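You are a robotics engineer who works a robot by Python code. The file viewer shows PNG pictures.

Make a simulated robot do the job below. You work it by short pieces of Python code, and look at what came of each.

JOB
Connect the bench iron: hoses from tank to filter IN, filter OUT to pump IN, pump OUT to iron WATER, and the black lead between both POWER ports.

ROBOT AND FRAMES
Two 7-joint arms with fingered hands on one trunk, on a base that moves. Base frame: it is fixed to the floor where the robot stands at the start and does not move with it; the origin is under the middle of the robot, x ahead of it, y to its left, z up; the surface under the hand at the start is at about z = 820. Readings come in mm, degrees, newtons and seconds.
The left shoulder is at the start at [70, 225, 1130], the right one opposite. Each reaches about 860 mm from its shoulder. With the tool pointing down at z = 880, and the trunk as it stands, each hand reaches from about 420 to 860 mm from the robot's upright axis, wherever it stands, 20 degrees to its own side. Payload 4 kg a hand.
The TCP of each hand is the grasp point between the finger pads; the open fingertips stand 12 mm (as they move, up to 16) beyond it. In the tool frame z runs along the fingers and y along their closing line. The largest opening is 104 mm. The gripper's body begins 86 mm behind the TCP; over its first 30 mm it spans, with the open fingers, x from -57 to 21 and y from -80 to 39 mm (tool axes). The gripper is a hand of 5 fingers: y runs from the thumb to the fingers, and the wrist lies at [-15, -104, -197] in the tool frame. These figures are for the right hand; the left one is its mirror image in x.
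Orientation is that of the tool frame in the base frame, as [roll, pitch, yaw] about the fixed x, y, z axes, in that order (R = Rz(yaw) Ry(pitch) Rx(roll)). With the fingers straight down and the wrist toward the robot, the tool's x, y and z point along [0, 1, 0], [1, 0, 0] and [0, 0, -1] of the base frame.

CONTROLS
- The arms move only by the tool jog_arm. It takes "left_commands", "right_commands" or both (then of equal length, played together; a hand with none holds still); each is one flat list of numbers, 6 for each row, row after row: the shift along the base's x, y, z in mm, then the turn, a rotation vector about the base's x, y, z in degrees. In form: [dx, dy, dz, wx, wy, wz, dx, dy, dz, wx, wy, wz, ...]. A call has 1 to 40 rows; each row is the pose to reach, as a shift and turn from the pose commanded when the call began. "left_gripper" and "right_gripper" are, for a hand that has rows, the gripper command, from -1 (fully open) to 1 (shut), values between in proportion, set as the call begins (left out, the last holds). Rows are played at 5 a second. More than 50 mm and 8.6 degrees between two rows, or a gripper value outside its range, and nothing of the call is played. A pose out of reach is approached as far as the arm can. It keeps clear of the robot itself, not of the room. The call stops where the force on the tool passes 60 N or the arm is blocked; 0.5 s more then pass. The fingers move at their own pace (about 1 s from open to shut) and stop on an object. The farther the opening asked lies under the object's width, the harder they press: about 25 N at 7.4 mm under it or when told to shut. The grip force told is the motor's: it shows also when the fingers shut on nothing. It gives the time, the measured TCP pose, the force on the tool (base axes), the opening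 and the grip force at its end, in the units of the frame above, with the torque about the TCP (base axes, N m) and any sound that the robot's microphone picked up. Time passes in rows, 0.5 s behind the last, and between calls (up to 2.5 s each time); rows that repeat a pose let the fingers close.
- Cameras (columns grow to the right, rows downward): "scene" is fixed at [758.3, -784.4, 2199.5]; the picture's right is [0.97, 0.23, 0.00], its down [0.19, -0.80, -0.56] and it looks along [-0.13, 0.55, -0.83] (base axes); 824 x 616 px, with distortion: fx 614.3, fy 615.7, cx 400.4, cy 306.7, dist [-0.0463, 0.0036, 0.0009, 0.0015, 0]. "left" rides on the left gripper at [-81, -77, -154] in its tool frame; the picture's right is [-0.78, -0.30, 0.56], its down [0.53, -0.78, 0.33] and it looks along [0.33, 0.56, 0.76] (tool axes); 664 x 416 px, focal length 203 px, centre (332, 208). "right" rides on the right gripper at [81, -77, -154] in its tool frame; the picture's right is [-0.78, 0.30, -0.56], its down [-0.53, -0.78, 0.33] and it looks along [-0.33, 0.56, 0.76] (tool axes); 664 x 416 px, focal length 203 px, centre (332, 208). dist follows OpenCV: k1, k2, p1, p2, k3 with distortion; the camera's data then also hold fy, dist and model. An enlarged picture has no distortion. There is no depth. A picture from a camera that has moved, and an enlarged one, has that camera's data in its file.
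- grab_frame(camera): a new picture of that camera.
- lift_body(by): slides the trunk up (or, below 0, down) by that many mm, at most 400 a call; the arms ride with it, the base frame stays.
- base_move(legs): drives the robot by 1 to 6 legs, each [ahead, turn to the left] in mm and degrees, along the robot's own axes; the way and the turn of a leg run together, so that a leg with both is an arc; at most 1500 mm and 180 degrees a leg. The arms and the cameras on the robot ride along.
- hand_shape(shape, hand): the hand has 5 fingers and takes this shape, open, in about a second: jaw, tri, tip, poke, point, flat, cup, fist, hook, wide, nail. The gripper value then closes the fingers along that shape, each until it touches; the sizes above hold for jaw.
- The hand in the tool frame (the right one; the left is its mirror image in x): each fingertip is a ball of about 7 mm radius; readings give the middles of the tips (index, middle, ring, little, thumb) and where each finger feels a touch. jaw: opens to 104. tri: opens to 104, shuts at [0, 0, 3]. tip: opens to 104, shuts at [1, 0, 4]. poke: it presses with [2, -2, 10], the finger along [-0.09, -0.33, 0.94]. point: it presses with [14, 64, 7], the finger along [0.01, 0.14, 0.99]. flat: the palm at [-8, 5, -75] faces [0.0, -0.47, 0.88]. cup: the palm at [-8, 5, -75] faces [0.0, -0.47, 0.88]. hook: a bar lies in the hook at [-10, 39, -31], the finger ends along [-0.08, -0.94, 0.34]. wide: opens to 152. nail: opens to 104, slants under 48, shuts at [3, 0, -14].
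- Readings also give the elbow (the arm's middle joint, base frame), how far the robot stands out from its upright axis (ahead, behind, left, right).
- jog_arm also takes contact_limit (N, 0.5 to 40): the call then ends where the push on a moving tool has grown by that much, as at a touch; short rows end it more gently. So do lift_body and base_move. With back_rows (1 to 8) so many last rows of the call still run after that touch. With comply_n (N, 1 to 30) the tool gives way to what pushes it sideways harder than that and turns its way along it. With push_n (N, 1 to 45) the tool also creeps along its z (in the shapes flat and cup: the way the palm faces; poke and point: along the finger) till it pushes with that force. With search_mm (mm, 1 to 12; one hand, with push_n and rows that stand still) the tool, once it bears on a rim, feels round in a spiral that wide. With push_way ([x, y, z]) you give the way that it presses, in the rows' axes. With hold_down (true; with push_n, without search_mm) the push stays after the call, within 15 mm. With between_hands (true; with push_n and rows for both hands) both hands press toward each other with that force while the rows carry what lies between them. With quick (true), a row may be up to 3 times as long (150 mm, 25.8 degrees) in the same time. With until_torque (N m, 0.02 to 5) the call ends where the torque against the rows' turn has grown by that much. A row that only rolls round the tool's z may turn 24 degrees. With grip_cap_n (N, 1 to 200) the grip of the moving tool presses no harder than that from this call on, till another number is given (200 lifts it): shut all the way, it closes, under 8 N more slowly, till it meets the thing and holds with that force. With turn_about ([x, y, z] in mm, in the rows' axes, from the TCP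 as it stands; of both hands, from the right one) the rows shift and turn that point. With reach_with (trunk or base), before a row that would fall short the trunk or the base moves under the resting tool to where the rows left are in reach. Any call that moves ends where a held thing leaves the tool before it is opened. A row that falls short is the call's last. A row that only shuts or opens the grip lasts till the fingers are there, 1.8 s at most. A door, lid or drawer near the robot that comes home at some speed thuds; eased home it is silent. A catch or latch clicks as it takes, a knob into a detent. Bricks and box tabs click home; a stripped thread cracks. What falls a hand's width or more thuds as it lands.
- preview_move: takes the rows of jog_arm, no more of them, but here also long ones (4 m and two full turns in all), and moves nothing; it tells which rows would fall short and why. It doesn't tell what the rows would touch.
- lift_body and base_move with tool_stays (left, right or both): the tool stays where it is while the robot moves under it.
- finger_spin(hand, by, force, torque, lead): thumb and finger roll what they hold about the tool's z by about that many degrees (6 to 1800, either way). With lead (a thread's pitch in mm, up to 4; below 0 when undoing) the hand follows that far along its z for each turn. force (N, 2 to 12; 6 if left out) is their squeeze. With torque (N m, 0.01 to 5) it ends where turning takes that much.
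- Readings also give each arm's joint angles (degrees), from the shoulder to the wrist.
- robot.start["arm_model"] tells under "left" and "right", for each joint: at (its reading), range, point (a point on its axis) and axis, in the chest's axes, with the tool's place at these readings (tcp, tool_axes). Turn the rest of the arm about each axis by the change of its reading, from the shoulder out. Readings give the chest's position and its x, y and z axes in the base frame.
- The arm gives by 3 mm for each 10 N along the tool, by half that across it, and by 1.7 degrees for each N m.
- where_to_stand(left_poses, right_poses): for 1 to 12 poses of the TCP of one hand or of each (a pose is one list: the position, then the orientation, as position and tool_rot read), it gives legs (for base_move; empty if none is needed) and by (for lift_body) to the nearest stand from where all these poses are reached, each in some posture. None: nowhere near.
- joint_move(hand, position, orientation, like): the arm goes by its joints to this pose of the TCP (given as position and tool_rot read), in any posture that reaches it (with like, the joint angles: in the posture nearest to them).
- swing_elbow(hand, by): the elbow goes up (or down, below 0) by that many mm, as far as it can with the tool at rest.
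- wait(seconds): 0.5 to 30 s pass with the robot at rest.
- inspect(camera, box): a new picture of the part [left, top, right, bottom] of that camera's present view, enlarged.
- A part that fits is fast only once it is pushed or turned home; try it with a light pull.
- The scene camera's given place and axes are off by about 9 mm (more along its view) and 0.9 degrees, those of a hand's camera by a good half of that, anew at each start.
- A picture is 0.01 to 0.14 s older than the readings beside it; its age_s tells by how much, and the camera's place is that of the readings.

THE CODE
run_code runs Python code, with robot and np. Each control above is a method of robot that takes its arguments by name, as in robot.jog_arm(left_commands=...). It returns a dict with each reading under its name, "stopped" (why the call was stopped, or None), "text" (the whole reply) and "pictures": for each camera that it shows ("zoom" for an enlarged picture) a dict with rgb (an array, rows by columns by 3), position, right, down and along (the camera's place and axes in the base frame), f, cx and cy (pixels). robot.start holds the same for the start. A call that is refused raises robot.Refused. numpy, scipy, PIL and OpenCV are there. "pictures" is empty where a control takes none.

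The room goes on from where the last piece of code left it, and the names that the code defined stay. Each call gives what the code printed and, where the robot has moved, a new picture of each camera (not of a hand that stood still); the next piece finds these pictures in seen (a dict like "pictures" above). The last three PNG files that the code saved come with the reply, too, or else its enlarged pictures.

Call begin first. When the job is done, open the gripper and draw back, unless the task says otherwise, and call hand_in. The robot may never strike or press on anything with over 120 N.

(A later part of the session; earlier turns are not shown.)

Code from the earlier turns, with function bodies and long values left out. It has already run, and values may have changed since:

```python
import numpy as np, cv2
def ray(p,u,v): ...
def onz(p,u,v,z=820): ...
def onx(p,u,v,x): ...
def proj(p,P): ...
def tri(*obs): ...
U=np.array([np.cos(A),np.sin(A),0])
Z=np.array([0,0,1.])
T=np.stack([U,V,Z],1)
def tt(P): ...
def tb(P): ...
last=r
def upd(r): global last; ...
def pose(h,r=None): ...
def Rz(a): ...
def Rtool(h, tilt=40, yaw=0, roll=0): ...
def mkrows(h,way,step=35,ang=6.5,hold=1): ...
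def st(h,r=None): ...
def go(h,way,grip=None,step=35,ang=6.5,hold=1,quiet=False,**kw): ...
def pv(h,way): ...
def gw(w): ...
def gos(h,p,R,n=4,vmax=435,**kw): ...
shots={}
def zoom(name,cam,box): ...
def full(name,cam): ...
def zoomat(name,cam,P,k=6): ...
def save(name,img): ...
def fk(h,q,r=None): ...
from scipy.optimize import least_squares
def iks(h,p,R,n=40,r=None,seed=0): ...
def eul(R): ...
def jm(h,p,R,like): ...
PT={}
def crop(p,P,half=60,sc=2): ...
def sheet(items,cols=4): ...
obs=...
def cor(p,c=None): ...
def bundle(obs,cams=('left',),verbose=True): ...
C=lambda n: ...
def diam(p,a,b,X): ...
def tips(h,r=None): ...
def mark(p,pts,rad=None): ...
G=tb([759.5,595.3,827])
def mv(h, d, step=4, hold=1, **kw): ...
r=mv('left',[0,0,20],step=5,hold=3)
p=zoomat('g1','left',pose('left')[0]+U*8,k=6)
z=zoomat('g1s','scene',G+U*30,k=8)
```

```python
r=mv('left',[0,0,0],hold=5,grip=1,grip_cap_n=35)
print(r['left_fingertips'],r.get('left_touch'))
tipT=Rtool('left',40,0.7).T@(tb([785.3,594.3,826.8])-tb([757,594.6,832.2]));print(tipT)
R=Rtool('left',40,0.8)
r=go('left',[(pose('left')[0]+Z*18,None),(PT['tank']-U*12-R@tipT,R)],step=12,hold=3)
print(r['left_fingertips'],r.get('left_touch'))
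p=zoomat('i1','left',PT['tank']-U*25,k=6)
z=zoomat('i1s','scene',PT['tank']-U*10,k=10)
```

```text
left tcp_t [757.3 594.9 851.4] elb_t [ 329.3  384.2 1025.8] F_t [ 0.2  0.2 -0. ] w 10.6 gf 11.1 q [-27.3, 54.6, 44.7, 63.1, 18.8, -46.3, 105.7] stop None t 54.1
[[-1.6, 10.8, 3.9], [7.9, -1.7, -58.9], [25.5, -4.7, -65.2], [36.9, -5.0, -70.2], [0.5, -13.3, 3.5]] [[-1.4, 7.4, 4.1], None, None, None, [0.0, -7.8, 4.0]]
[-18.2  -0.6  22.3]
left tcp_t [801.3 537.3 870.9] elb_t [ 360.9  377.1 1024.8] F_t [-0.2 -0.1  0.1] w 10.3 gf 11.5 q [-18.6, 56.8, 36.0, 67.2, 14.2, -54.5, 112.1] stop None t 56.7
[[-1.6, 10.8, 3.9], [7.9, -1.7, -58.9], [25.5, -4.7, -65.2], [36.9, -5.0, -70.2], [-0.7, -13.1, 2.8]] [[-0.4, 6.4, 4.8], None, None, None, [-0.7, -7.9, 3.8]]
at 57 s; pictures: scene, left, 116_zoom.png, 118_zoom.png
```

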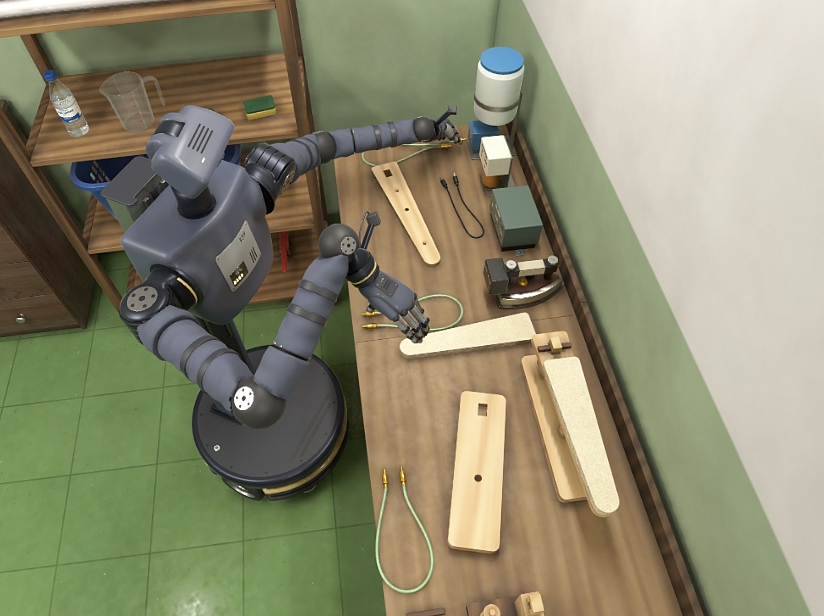

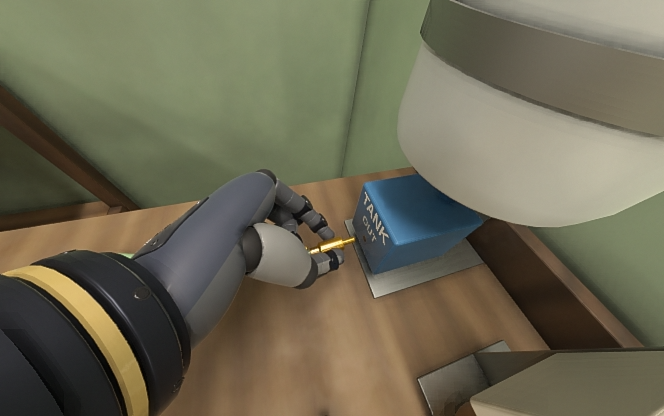

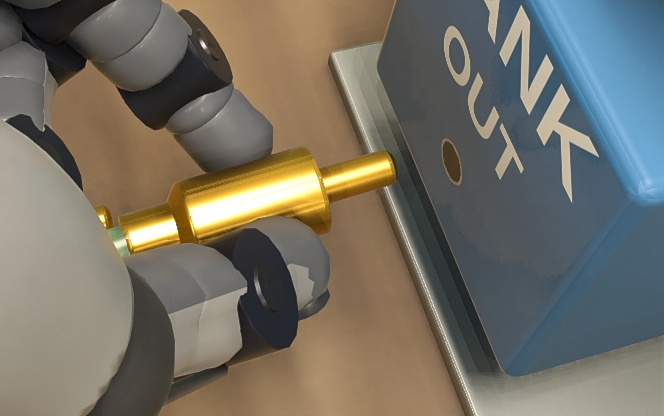

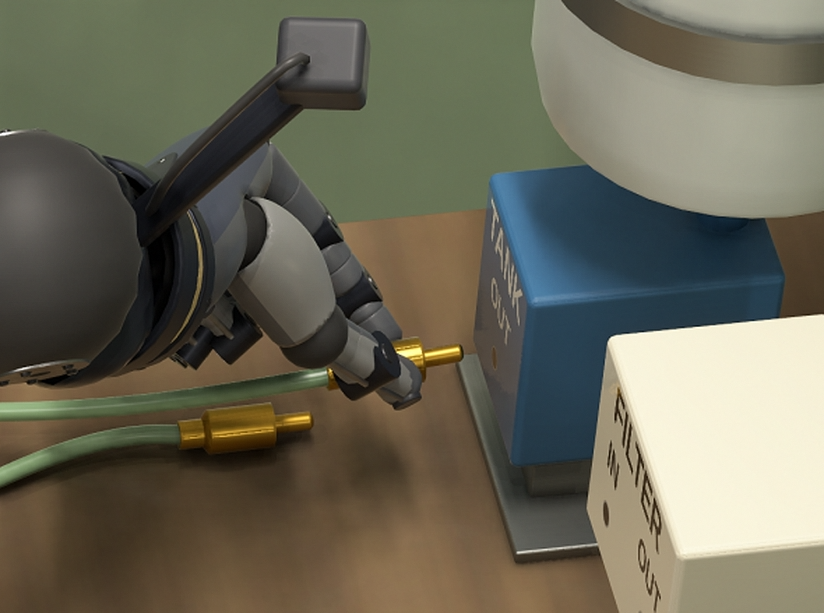

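```python
shots['sA']=shots['g1s'];shots['sB']=shots['i1s'];shots['iA']=shots['i1']
obs+=[('sB','tank',493,358),('sB','fin',605.5,515),('sA','tank',611.5,364),('sA','fin',701,488),('sA','fout',729,575),('iA','tank',451.5,161)]
bundle(obs,('left','scene'))
def plugfit(l,s,port,tipl,backl,tips_,backs):
    # local offsets: each picture is anchored on the port that it shows
    t,e1=tri((C(l),*tipl),(C(s),*tips_));b,e2=tri((C(l),*backl),(C(s),*backs))
    d=tt(t-b);print('tip',tt(t),e1,'back',tt(b),e2,'len',np.linalg.norm(d),'yaw',np.degrees(np.arctan2(d[1],d[0])),'pitch',np.degrees(np.arcsin(d[2]/np.linalg.norm(d))))
    print('tip-port',tt(t-port));return t,b
t,b=plugfit('i1','i1s',PT['tank'],(393,167),(124,238),(463,352),(330,379))
print([tt(x) for x in tips('left')])
def drawplug(p,tip,d,kind='hose',im=None):
    im=p['rgb'].copy() if im is None else im;q=cor(p);d=d/np.linalg.norm(d);a=np.cross(d,Z);a/=np.linalg.norm(a);b=np.cross(d,a)
    for s,rr in PROF[kind]:
        pts=np.array([proj(q,tip-d*s+rr*(np.cos(t)*a+np.sin(t)*b)) for t in np.linspace(0,2*np.pi,40)])
        cv2.polylines(im,[np.round(pts*16).astype(np.int32)],True,(255,0,0),1,cv2.LINE_AA,4)
    return im
PROF={'hose':[(0.7,2.85),(12.3,7.3),(34,7.3),(45,4.7)]}
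save('m',drawplug(shots['i1'],t,t-b));save('m2',drawplug(shots['i1s'],t,t-b))
```

```text
left [1.25, -0.46, -5.46, -0.34, 0.31, -0.81] [0.77, 0.73, 0.81, 0.11, 0.12, 0.18]
scene [-0.49, 0.08, -0.73, 0.46, -0.45, -0.16] [3.65, 3.45, 3.93, 0.1, 0.15, 0.32]
fin [843.5 391.3 924.8] [0.4 0.5 0.5]
fout [844.  341.3 925.3] [0.5 0.6 0.6]
tank [842.  536.7 863.9] [0.4 0.7 0.6]
[('a_tank', 0.3), ('b_tank', 0.5), ('a_filt', 0.3), ('b_filt', 0.3), ('a_filt', 0.4), ('b_filt', 0.3), ('c_tank', 0.1), ('d_tank', 1.2), ('e_tank', 0.1), ('f_tank', 0.4), ('c_fin', 0.2), ('d_fin', 0.7), ('e_fin', 0.4), ('f_fin', 0.4), ('c_fout', 0.3), ('d_fout', 0.5), ('e_fout', 0.6), ('f_fout', 0.5), ('sB', 0.1), ('sB', 0.3), ('sA', 0.1), ('sA', 0.0), ('sA', 0.4), ('iA', 0.5)]
tip [831.2 537.3 867. ] [0.5, 0.5] back [786.4 537.5 861. ] [1.4, 1.4] len 45.251992716829214 yaw -0.25110978762152353 pitch 7.5618578601629105
tip-port [-10.7   0.6   3. ]
[array([804.9, 548.1, 869. ]), array([803.9, 524.2, 869.2])]
at 57 s; pictures: m.png, m2.png
```

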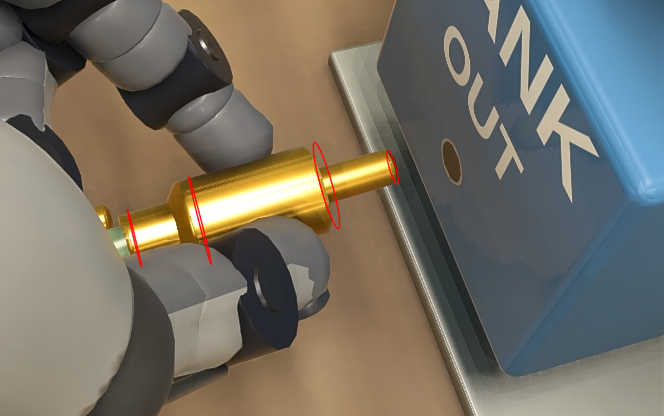

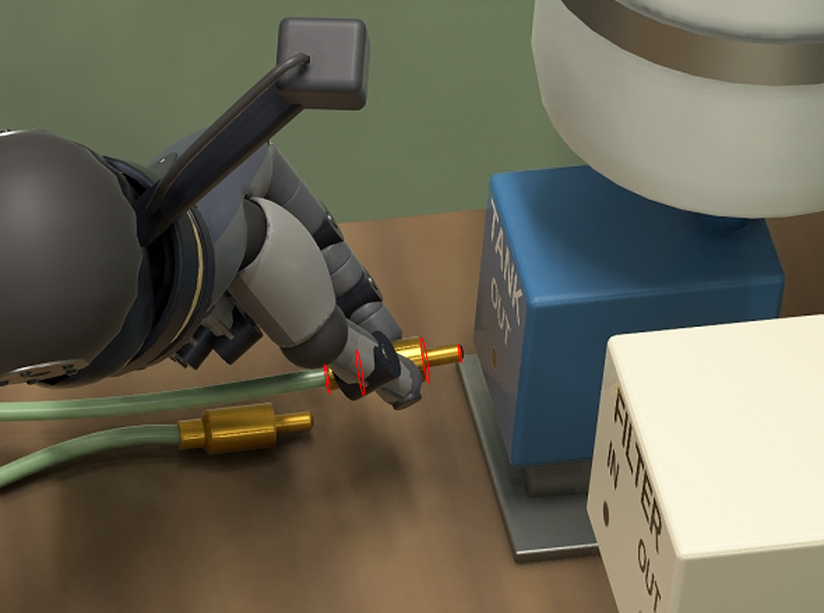

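```python
NY=0.8
N=T@Rz(NY)@np.array([1,0,0.])
def turn(h,about,shift,rv,n=3,hold=3,**kw):
    # about: world point riding with tool; shift, rv in bench axes
    p,R=pose(h);sh=tb(shift);w=tb(rv)
    rows=[list(sh*i/n)+list(w*i/n) for i in range(1,n+1)];rows+=[rows[-1]]*hold
    r=upd(robot.jog_arm(**{h+'_commands':[float(x) for x in np.ravel(rows)]},turn_about=[float(x) for x in about-p],**kw));st(h);return r
r=turn('left',t,[6.5,-0.6,-3],[0,6.5,1])
p=zoomat('i1','left',PT['tank']-U*20,k=6)
z=zoomat('i1s','scene',PT['tank']-U*10,k=10)
save('m',drawplug(p,PT['tank']-N*4.2,N));save('m2',drawplug(z,PT['tank']-N*4.2,N))
```

```text
left tcp_t [808.1 534.6 870. ] elb_t [ 387.4  373.5 1046.3] F_t [ 0.1  0.3 -0.3] w 10.5 gf 11.0 q [-13.2, 61.9, 28.4, 62.3, 18.5, -59.7, 109.4] stop None t 58.6
at 59 s; pictures: scene, left, m.png, m2.png
```

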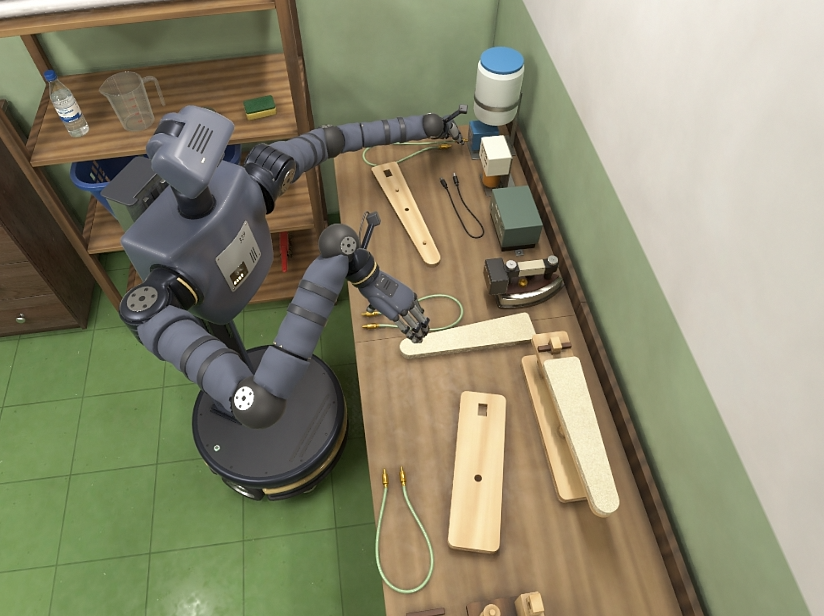

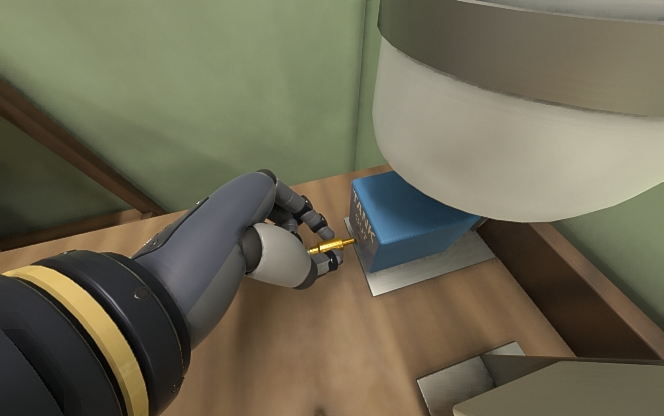

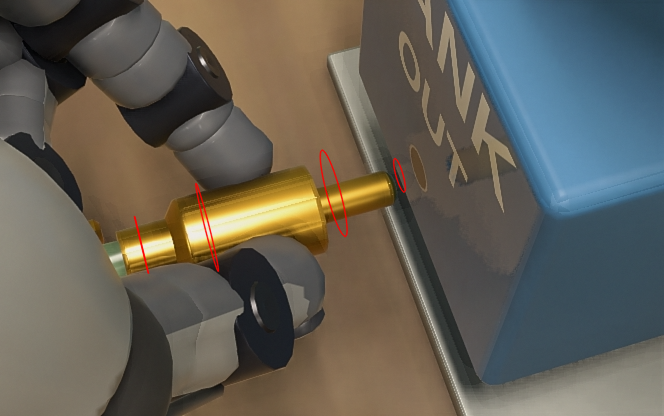

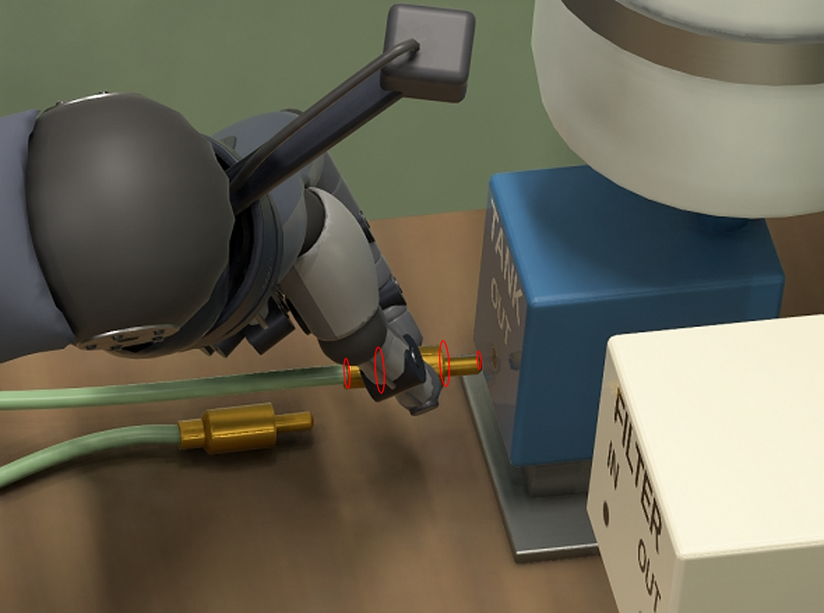

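```python
def rel(port,*views):
    # views: (shot, port pixel, tip pixel) -> tip minus port, in bench axes
    o=[]
    for n,pp,tp in views:
        q=C(n);e=proj(q,port)-np.array(pp);o.append((q,*(np.array(tp)+e)))
    X,e=tri(*o);d=tt(X-port);print('tip-port',d,e);return d
d=rel(PT['tank'],('i1',(418,168),(390,189)),('i1s',(493,358),(481,363)))
r=mv('left',[0,-d[1],-d[2]],hold=3)
p=zoomat('i1','left',PT['tank']-U*20,k=6)
save('m',drawplug(p,PT['tank']-N*4.2,N))
p0=pose('left')[0]
r=mv('left',tt(N)*12,step=1,contact_limit=4,hold=2);print(tt(pose('left')[0]-p0),r['text'].splitlines()[-2:])
p=zoomat('i1','left',PT['tank']-U*20,k=6)
z=zoomat('i1s','scene',PT['tank']-U*10,k=10)
save('m2',p['rgb']);save('m3',z['rgb'])
```

```text
tip-port [-5.3 -2.8  0.7] [0.6, 0.6]
left tcp_t [807.9 538.1 870.9] elb_t [ 384.1  376.1 1047.6] F_t [ 0.  -0.  -0.1] w 10.5 gf 11.6 q [-13.2, 62.0, 28.6, 61.7, 18.7, -59.3, 109.0] stop None t 59.7
left tcp_t [820.7 538.  869.6] elb_t [ 398.5  367.6 1049.8] F_t [-0.1 -0.  -0.4] w 4.7 gf 11.4 q [-7.6, 62.9, 24.1, 57.7, 18.6, -58.1, 108.3] stop stopped in row 14 (left hand): the held thing left the tool; the commanded pose is now the measured one t 63.1
[12.9 -0.1 -1.3] ['chest axes: [[0.9843, -0.1768, -0.0002], [0.1768, 0.9843, -0.0003], [0.0002, 0.0003, 1.0]]', 'stopped in row 14 (left hand): the held thing left the tool; the commanded pose is now the measured one']
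at 63 s; pictures: scene, left, m.png, m2.png, m3.png
```

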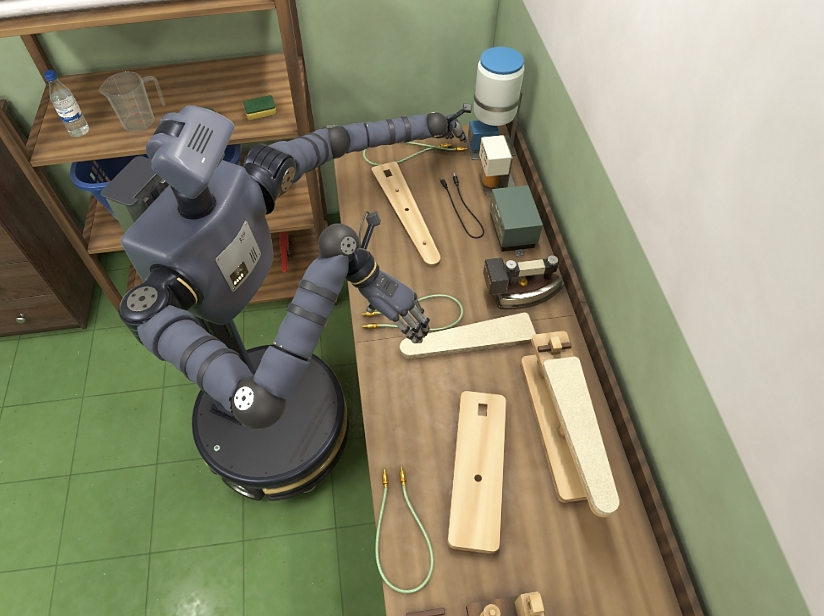

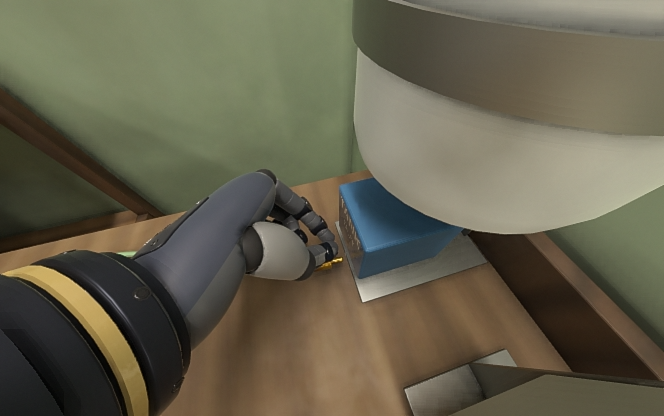

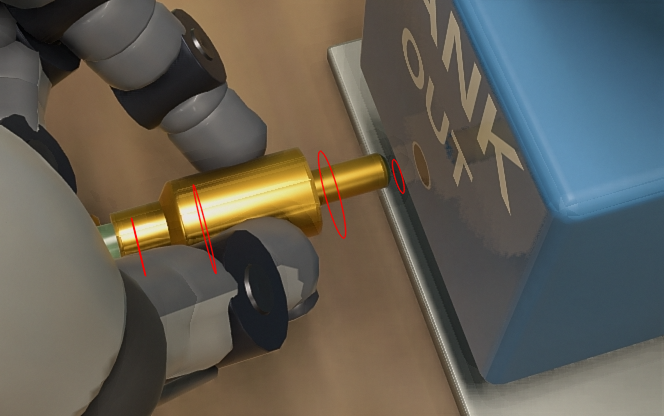

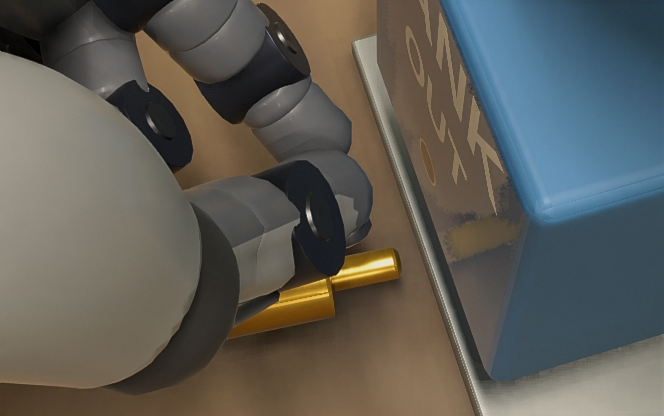

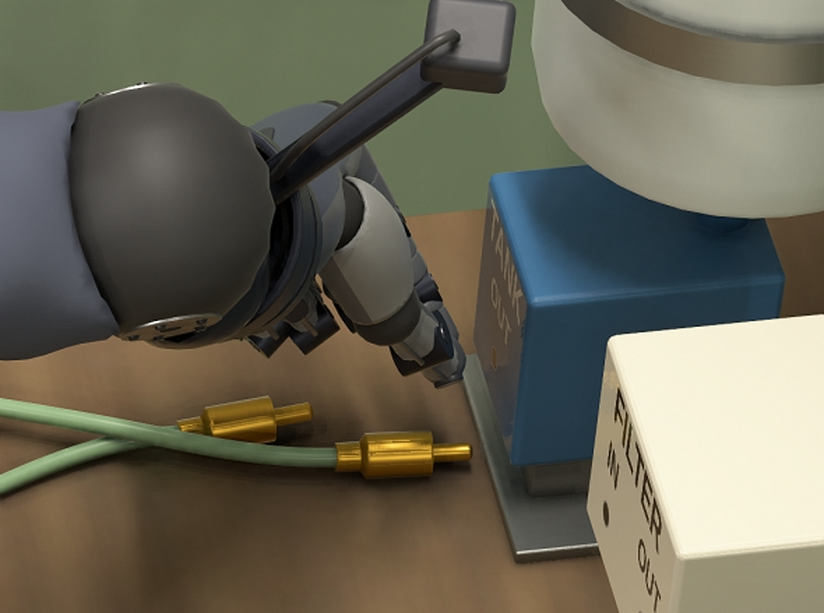

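```python
r=go('left',[(tb([770,537,890]),None),(tb([740,520,910]),Rtool('left',30))],hold=1)
r=upd(robot.hand_shape(shape='nail',hand='left'))
ims=[]
for w in [40,26,14,4]:
    r=mv('left',[0,0,0],hold=5,grip=gw(w),quiet=True);print(w,r['left_gripper_width'],r['left_fingertips'])
    p=zoomat('n%d'%w,'left',pose('left')[0]-pose('left')[1][:,2]*10,k=4);ims.append((mark(p,tips('left'),7),str(w)))
    z=zoomat('ns%d'%w,'scene',pose('left')[0],k=12);ims.append((cv2.resize(z['rgb'][50:-47],(664,416)),str(w)))
save('m',sheet(ims[2:6],2))
```

```text
left tcp_t [740.9 519.2 911.6] elb_t [ 322.9  398.3 1034.6] F_t [ 0.4 -0.5  0.4] w 0.0 gf 25.2 q [-31.6, 55.2, 50.5, 84.3, 20.6, -73.1, 103.0] stop None t 64.6
40 40.9 [[-0.5, 27.5, -13.9], [7.4, -4.5, -46.8], [25.1, -6.5, -55.3], [35.5, -8.9, -62.2], [-0.2, -28.3, -15.4]]
26 25.7 [[-2.5, 19.6, -13.6], [7.4, -4.5, -46.8], [25.1, -6.5, -55.3], [36.0, -8.3, -61.6], [-2.1, -20.9, -14.7]]
14 14.2 [[-2.7, 14.2, -14.3], [8.6, -3.8, -48.0], [25.1, -6.5, -55.3], [36.6, -7.9, -62.1], [-3.4, -15.7, -14.1]]
4 3.6 [[-4.0, 10.1, -13.0], [8.8, -3.6, -47.1], [24.7, -7.1, -55.8], [36.9, -7.5, -61.5], [-1.8, -9.3, -14.0]]
at 74 s; pictures: scene, left, m.png
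```

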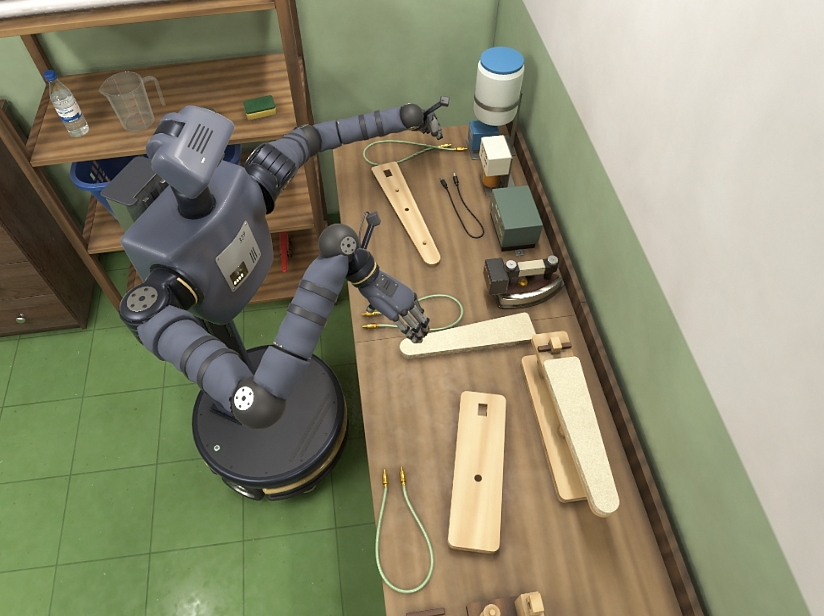

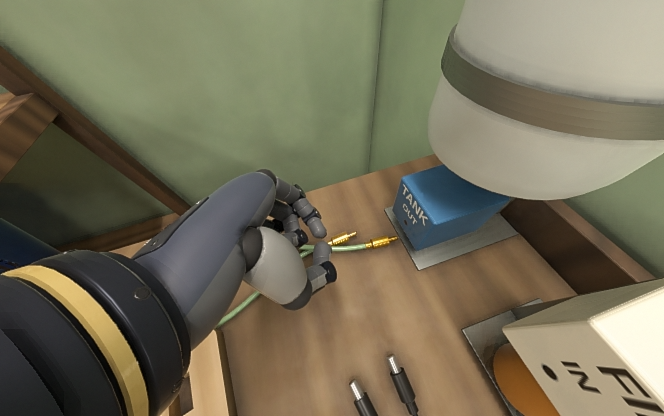

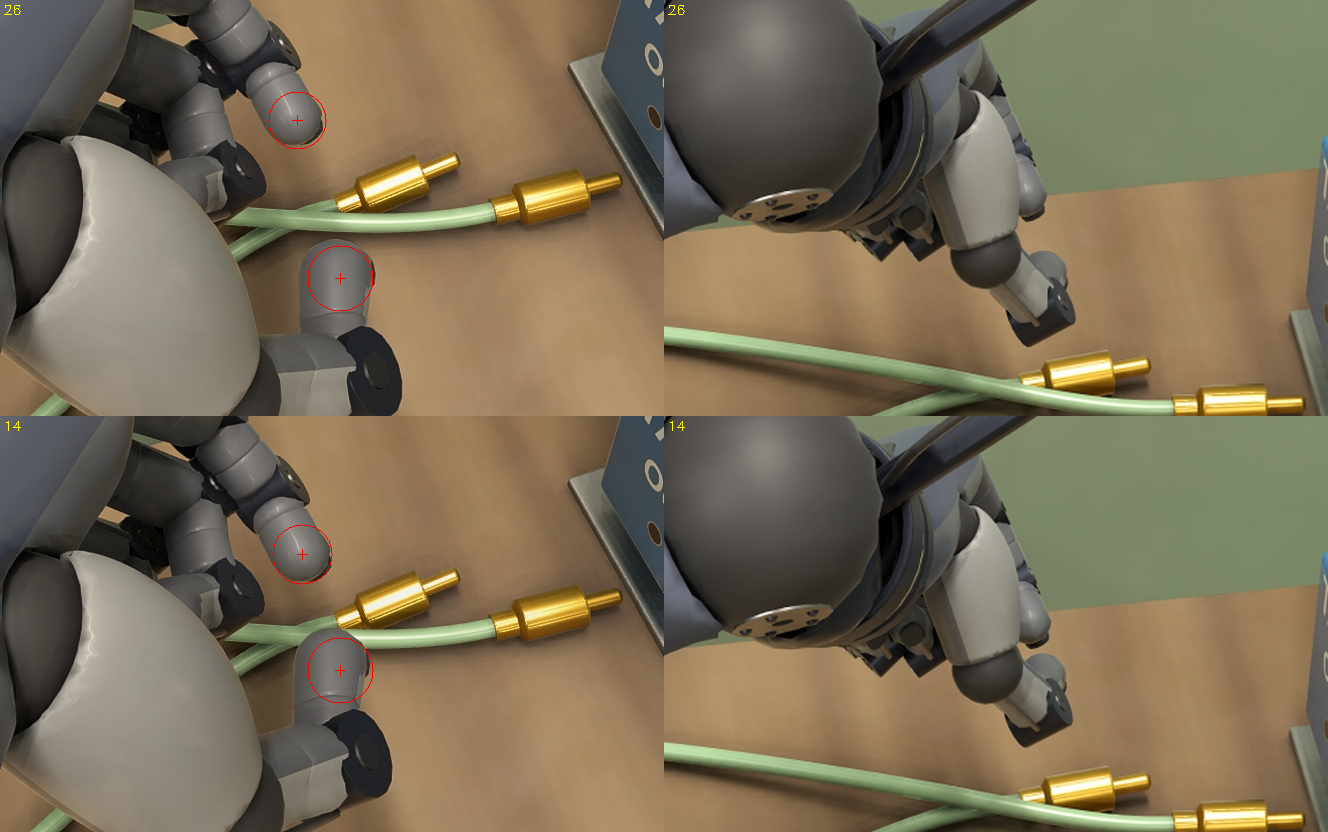

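```python
r=mv('left',[0,0,0],hold=4,grip=gw(27),quiet=True)
p=zoomat('q1','left',tb([805,530,827]),k=6)
z=zoomat('q1s','scene',tb([790,530,827]),k=10)
```

```text
at 75 s; pictures: scene, left, 160_zoom.png, 162_zoom.png
```

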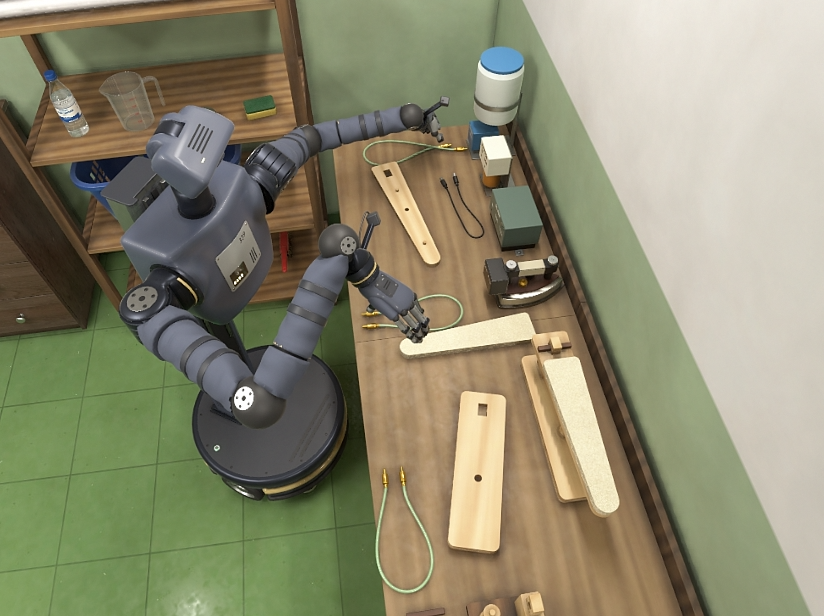

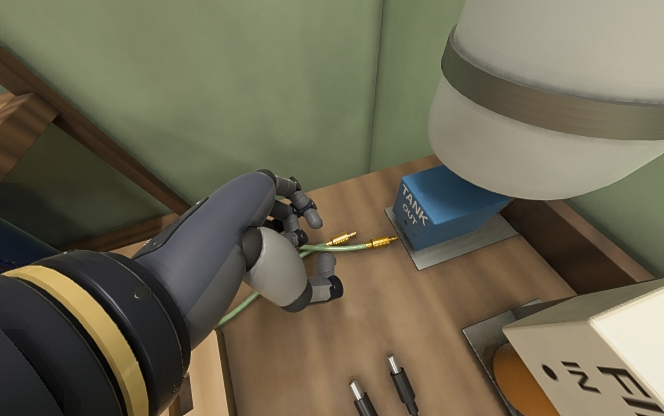

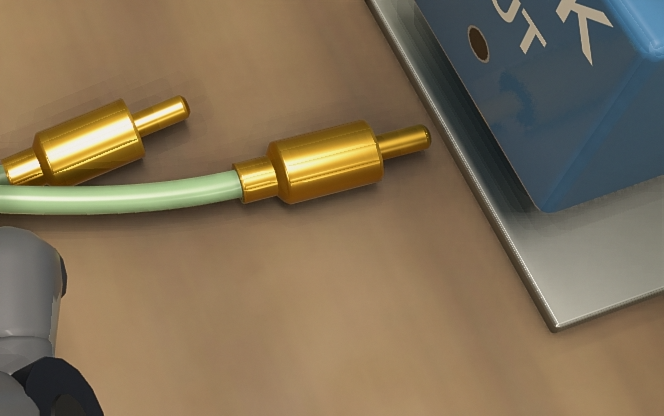

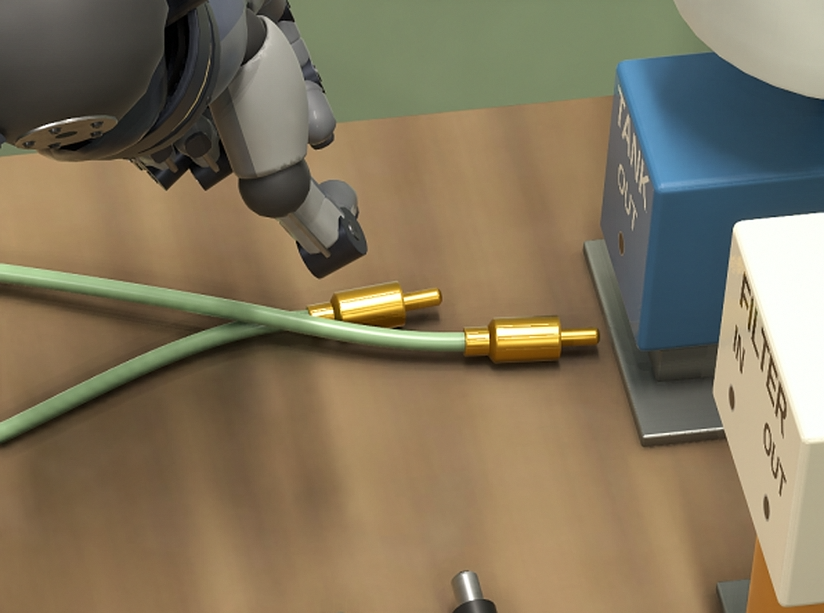

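```python
def lying(n,tip,back,z=826.8):
    t=onz(C(n),*tip,z);b=onz(C(n),*back,z);d=tt(t-b);yaw=np.degrees(np.arctan2(d[1],d[0]))
    print('tip',tt(t),'len',np.linalg.norm(d),'yaw',yaw);return t,(t-b)/np.linalg.norm(t-b),yaw
t,d,yaw=lying('q1',(428,136),(238,184));lying('q1s',(599,336),(464,343))
lying('q1',(186,106),(4,174))
G=t-d*26
R=Rtool('left',28,yaw)
tl=np.array(last['left_fingertips']);off=(tl[0]+tl[4])/2;print(off)
r=go('left',[(G-R@off+Z*40,R),(G-R@off+Z*8,R)],step=15,hold=2)
r=mv('left',[0,0,-10],step=1,contact_limit=3)
print(r['left_fingertips'],r.get('left_touch'),[tt(x) for x in tips('left')])
p=zoomat('g1','left',G,k=5);save('m',mark(p,tips('left'),7))
z=zoomat('g1s','scene',G,k=10)
save('m2',z['rgb'])
```

```text
tip [837.5 536.3 826.8] len 46.40145305349585 yaw -3.531287883625403
tip [837.5 534.7 826.8] len 45.831103524923726 yaw -3.2560567506106413
tip [786.9 561.9 826.8] len 46.93370843392797 yaw 3.5299379700075906
[ -2.2  -0.  -13.4]
left tcp_t [817.3 538.6 823.4] elb_t [ 410.3  357.4 1039.2] F_t [0.9 0.6 3.6] w 26.3 gf 0.1 q [-1.9, 62.3, 16.6, 48.8, 22.4, -52.0, 99.3] stop None t 78.0
left tcp_t [817.3 538.1 822.9] elb_t [ 410.7  357.1 1042.9] F_t [0.5 1.1 1.5] w 26.3 gf 0.0 q [-1.5, 62.2, 16.2, 48.8, 21.9, -52.3, 99.3] stop stopped in row 4 (left hand): the force on the tool changed by as much as was asked; the commanded pose now lies on the row's line, as far along as the tool got t 79.5
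[[-2.2, 20.8, -12.6], [8.8, -3.6, -47.1], [25.0, -7.1, -54.3], [36.2, -7.7, -62.2], [-2.1, -20.9, -14.3]] [None, None, [35.2, 19.8, -30.9], [41.8, 8.8, -42.6], None] [array([814.7, 558.9, 835.3]), array([811.3, 517.4, 836.3])]
at 80 s; pictures: scene, left, m.png, m2.png
```

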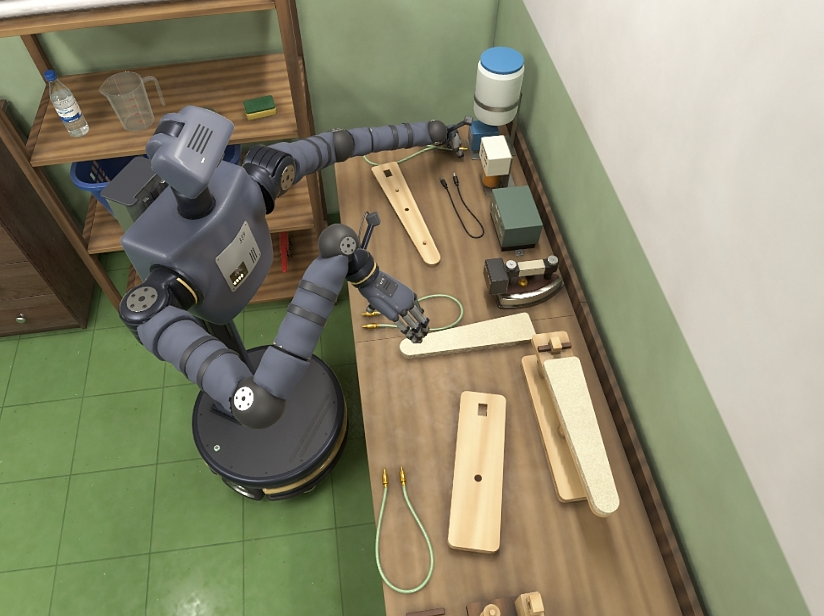

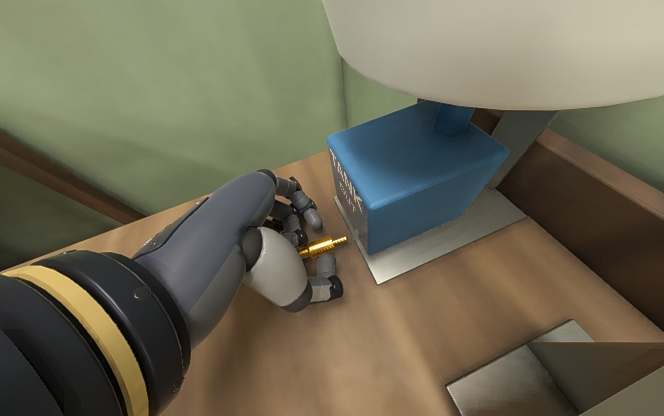

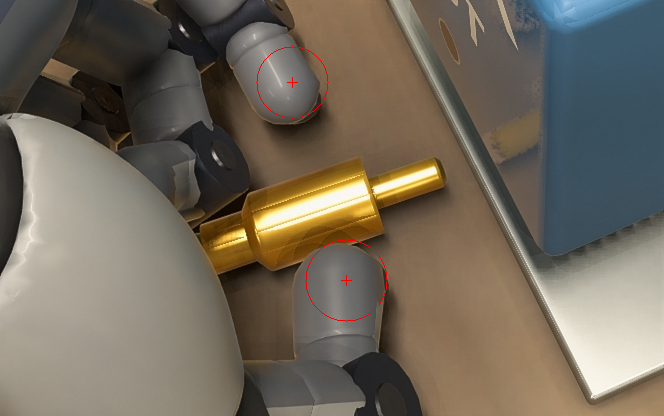

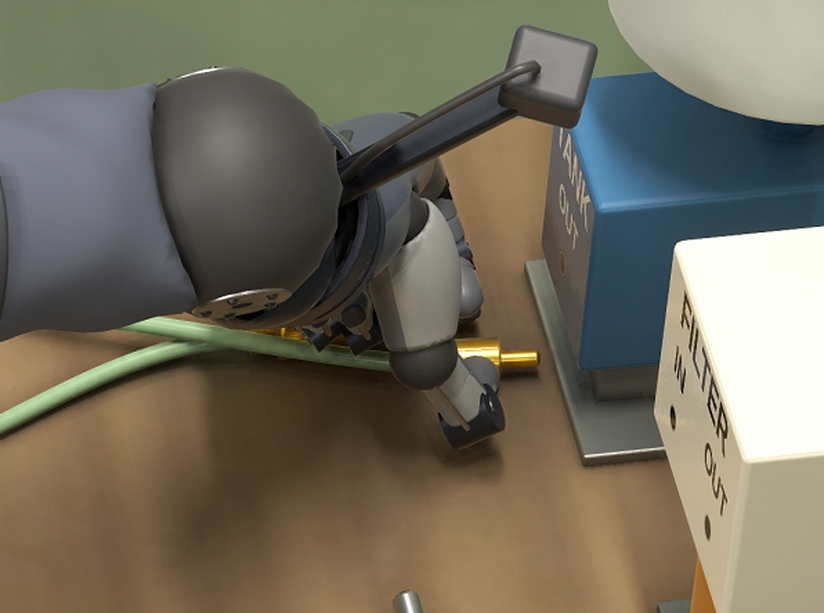

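```python
r=mv('left',[-25,0,45],step=15)
r=upd(robot.hand_shape(shape='tip',hand='left'))
r=mv('left',[0,0,0],hold=5,grip=gw(24))
rays=[('a_f',(369,132)),('a_f',(435,20)),('a_f',(440,171)),('a_f',(540,72)),('b_f',(366,150)),('b_f',(387,55)),('b_f',(439,168)),('b_f',(508,60)),('f_tank_f',(366,140)),('f_tank_f',(362,30)),('f_tank_f',(462,140)),('f_tank_f',(484,20))]
def f(x):
    o=[]
    for n,uv in rays:
        a,d=ray(C(n),*uv);a=tt(a);d=tt(d)[:2];d/=np.linalg.norm(d);w=x[:2]-a[:2];o.append(abs(w[0]*d[1]-w[1]*d[0])-x[2])
    return o
s=least_squares(f,[905,536,62]);print(s.x,s.fun)
TK=s.x
print('filter top corners',tt(tri((C('b_f'),388,220),(C('f_tank_f'),418,182),(C('a_f'),380,226))[0]),tri((C('b_filt'),494,355),(C('f_tank_f'),523,240))[1],tt(tri((C('b_filt'),494,355),(C('f_tank_f'),523,240))[0]))
```

```text
left tcp_t [792.5 538.3 867. ] elb_t [ 373.4  384.9 1053.3] F_t [-1.  -0.   0.4] w 26.3 gf 0.1 q [-19.1, 63.0, 32.6, 63.2, 25.2, -59.9, 99.9] stop None t 81.4
left tcp_t [792.5 538.3 867.3] elb_t [ 373.4  384.9 1053.3] F_t [ 0.  -0.   0.1] w 22.9 gf 0.0 q [-19.0, 63.0, 32.5, 63.2, 25.2, -59.9, 99.9] stop None t 85.0
[909.8 533.6  65.4] [-4.7  7.6  3.9 -3.8 -5.8 -0.1  0.4 -3.2  1.5  1.6  2.3  0.4]
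filter top corners [833.8 414.4 954.5] [0.2, 0.2] [845.7 317.5 974.1]
at 85 s; pictures: scene, left
```

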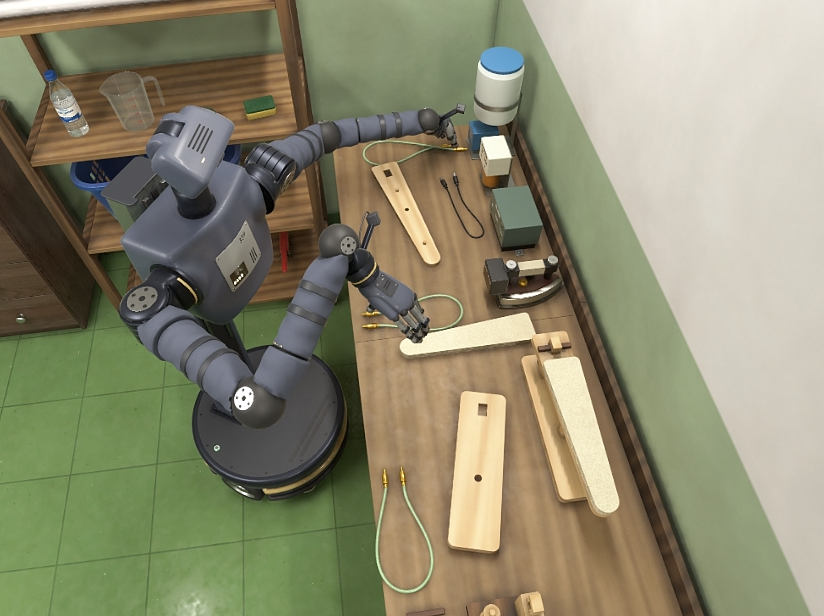

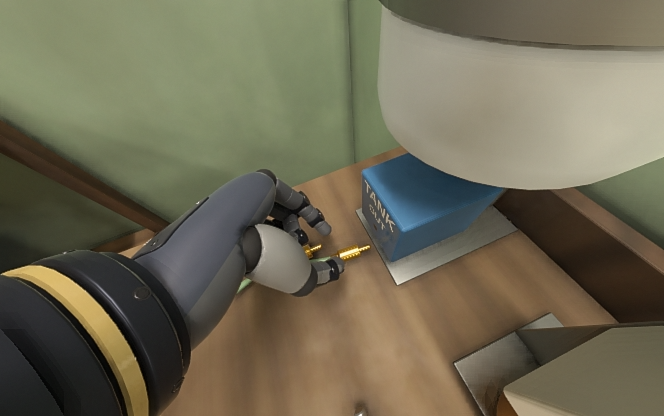

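```python
p=zoomat('q1','left',tb([815,536,827]),k=6);save('m0',drawplug(p,t,d))
G=t-d*27
R=Rtool('left',36,yaw)
tl=np.array(last['left_fingertips']);off=(tl[0]+tl[4])/2;print(off)
r=go('left',[(G-R@off+Z*25,R),(G-R@off+Z*9,R)],step=12,hold=2)
r=mv('left',[0,0,-10],step=1,contact_limit=3)
print(r['left_fingertips'],r.get('left_touch'),[tt(x) for x in tips('left')])
r=mv('left',[0,0,0],hold=6,push_n=6,push_way=[0,0,-1])
print(r['left_fingertips'],r.get('left_touch'),[tt(x) for x in tips('left')])
p=zoomat('g1','left',G,k=6);save('m',mark(p,tips('left'),7))
z=zoomat('g1s','scene',G,k=10)
save('m2',z['rgb'])
```

```text
[ 0.1 -1.4  3.4]
left tcp_t [807.2 539.5 837.8] elb_t [ 371.2  371.7 1031.6] F_t [ 0.3 -0.1  0. ] w 23.0 gf 0.0 q [-14.6, 58.5, 29.6, 59.2, 18.5, -48.9, 105.5] stop None t 86.2
left tcp_t [807.5 538.9 832.5] elb_t [ 377.1  369.1 1028.7] F_t [0.1 0.9 2.1] w 23.7 gf 0.0 q [-14.0, 58.7, 28.0, 58.1, 18.6, -48.0, 106.3] stop stopped in row 10 (left hand): the force on the tool changed by as much as was asked; the commanded pose now lies on the row's line, as far along as the tool got t 88.7
[[-0.2, 18.4, 3.9], [8.8, -3.6, -47.1], [25.0, -7.1, -54.3], [36.2, -8.4, -61.6], [-0.6, -19.0, 3.9]] [None, None, None, None, [4.7, -21.0, 11.0]] [array([811.1, 557.1, 829.5]), array([809.1, 519.7, 829.6])]
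left tcp_t [807.1 539.  832.4] elb_t [ 375.4  370.9 1028.2] F_t [-0.   0.3  4.8] w 23.4 gf 0.1 q [-13.9, 58.6, 28.1, 57.9, 18.5, -47.6, 106.3] stop None t 90.2
[[-0.2, 18.4, 3.9], [8.8, -3.6, -47.1], [25.0, -7.1, -54.3], [36.2, -8.4, -61.6], [-1.4, -19.9, 2.6]] [None, None, None, None, [5.5, -21.3, 11.3]] [array([810.8, 557.2, 829.4]), array([808.5, 519. , 831.1])]
at 90 s; pictures: scene, left, m0.png, m.png, m2.png
```

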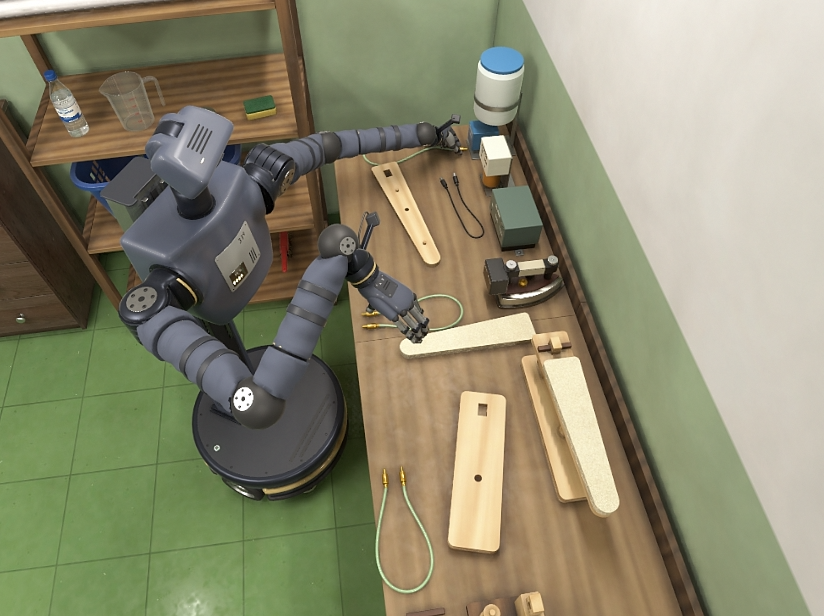

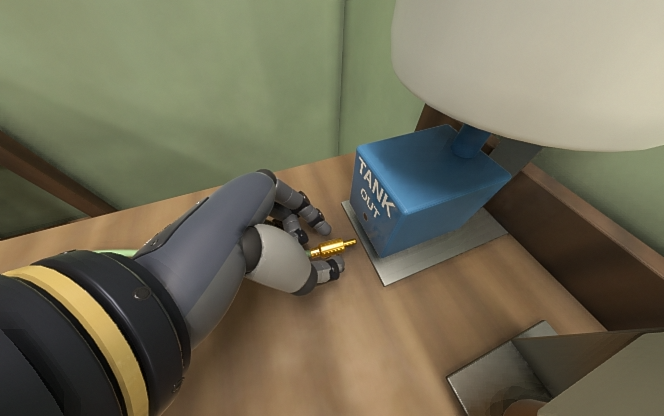

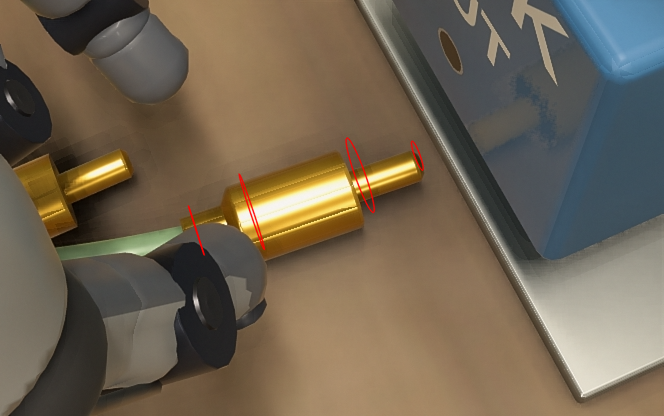

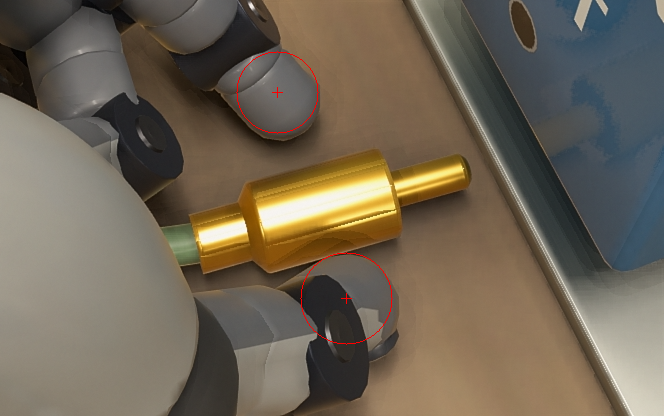

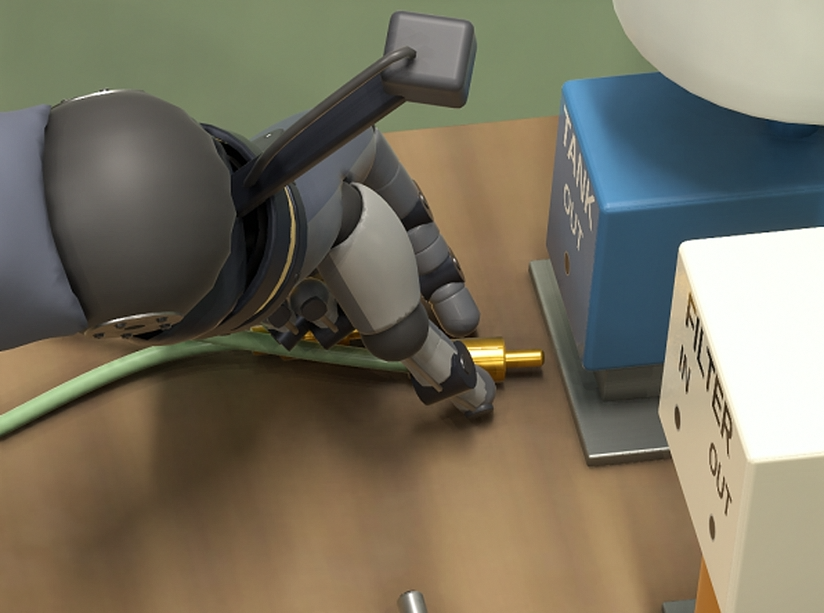

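```python
r=mv('left',[0,0,2.5],hold=2)
c=np.mean(tips('left'),0)
r=turn('left',c,[0.5,-2.2,0],[-4,0,0])
r=mv('left',[0,0,0],hold=4,grip=gw(19))
r=mv('left',[0,0,-6],step=0.7,contact_limit=2.5)
print(r['left_fingertips'],r.get('left_touch'),[tt(x) for x in tips('left')])
r=mv('left',[0,0,0],hold=8,grip=1,grip_cap_n=8,push_n=2,push_way=[0,0,-1])
print(r['left_fingertips'],r.get('left_touch'),[tt(x) for x in tips('left')])
LB=[275,212,385,281]
p=zoom('h0','left',LB);save('m',mark(p,tips('left'),7))
z=zoomat('h0s','scene',G,k=10)
save('m2',z['rgb'])
```

```text
left tcp_t [807.3 539.4 832.6] elb_t [ 373.9  372.7 1026.9] F_t [1.4 0.6 3.5] w 25.0 gf 0.0 q [-14.0, 58.6, 28.2, 58.1, 18.5, -47.8, 106.3] stop None t 91.0
left tcp_t [808.9 537.1 834.4] elb_t [ 376.2  369.9 1031.4] F_t [0.1 1.5 4.5] w 24.7 gf 0.0 q [-13.6, 59.0, 29.3, 56.8, 23.4, -47.6, 103.2] stop None t 92.6
left tcp_t [806.9 536.5 831.5] elb_t [ 376.3  372.4 1032.2] F_t [-0.1 -0.   2.9] w 17.0 gf 0.8 q [-13.7, 58.9, 29.4, 56.8, 23.7, -47.7, 103.1] stop None t 94.5
left tcp_t [807.3 535.7 833.3] elb_t [ 376.3  372.4 1032.2] F_t [ 0.4 -0.3  2.9] w 16.1 gf 1.0 q [-13.7, 58.9, 29.5, 57.0, 23.7, -48.0, 103.1] stop stopped in row 5 (left hand): the force on the tool changed by as much as was asked; the commanded pose now lies on the row's line, as far along as the tool got t 96.2
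[[-1.4, 14.7, 3.4], [7.5, -2.8, -47.7], [23.9, -7.0, -57.8], [35.9, -7.9, -62.8], [0.7, -14.5, 3.5]] [[5.0, 16.4, 10.7], None, None, None, None] [array([811.3, 550.1, 830.5]), array([807.9, 521. , 831. ])]
left tcp_t [807.4 535.7 833.1] elb_t [ 376.3  372.4 1032.2] F_t [ 0.1 -0.1  2. ] w 13.2 gf 3.5 q [-13.7, 58.9, 29.5, 57.0, 23.7, -48.0, 103.0] stop None t 98.6
[[-1.1, 13.2, 4.5], [7.9, -2.7, -54.3], [24.5, -5.1, -62.7], [36.6, -5.6, -67.7], [0.4, -13.3, 3.6]] [[1.1, 9.1, 6.2], None, None, None, [1.5, -6.8, 4.1]] [array([811.7, 548.4, 829.3]), array([808.3, 522.1, 830.8])]
at 99 s; pictures: scene, left, m.png, m2.png
```

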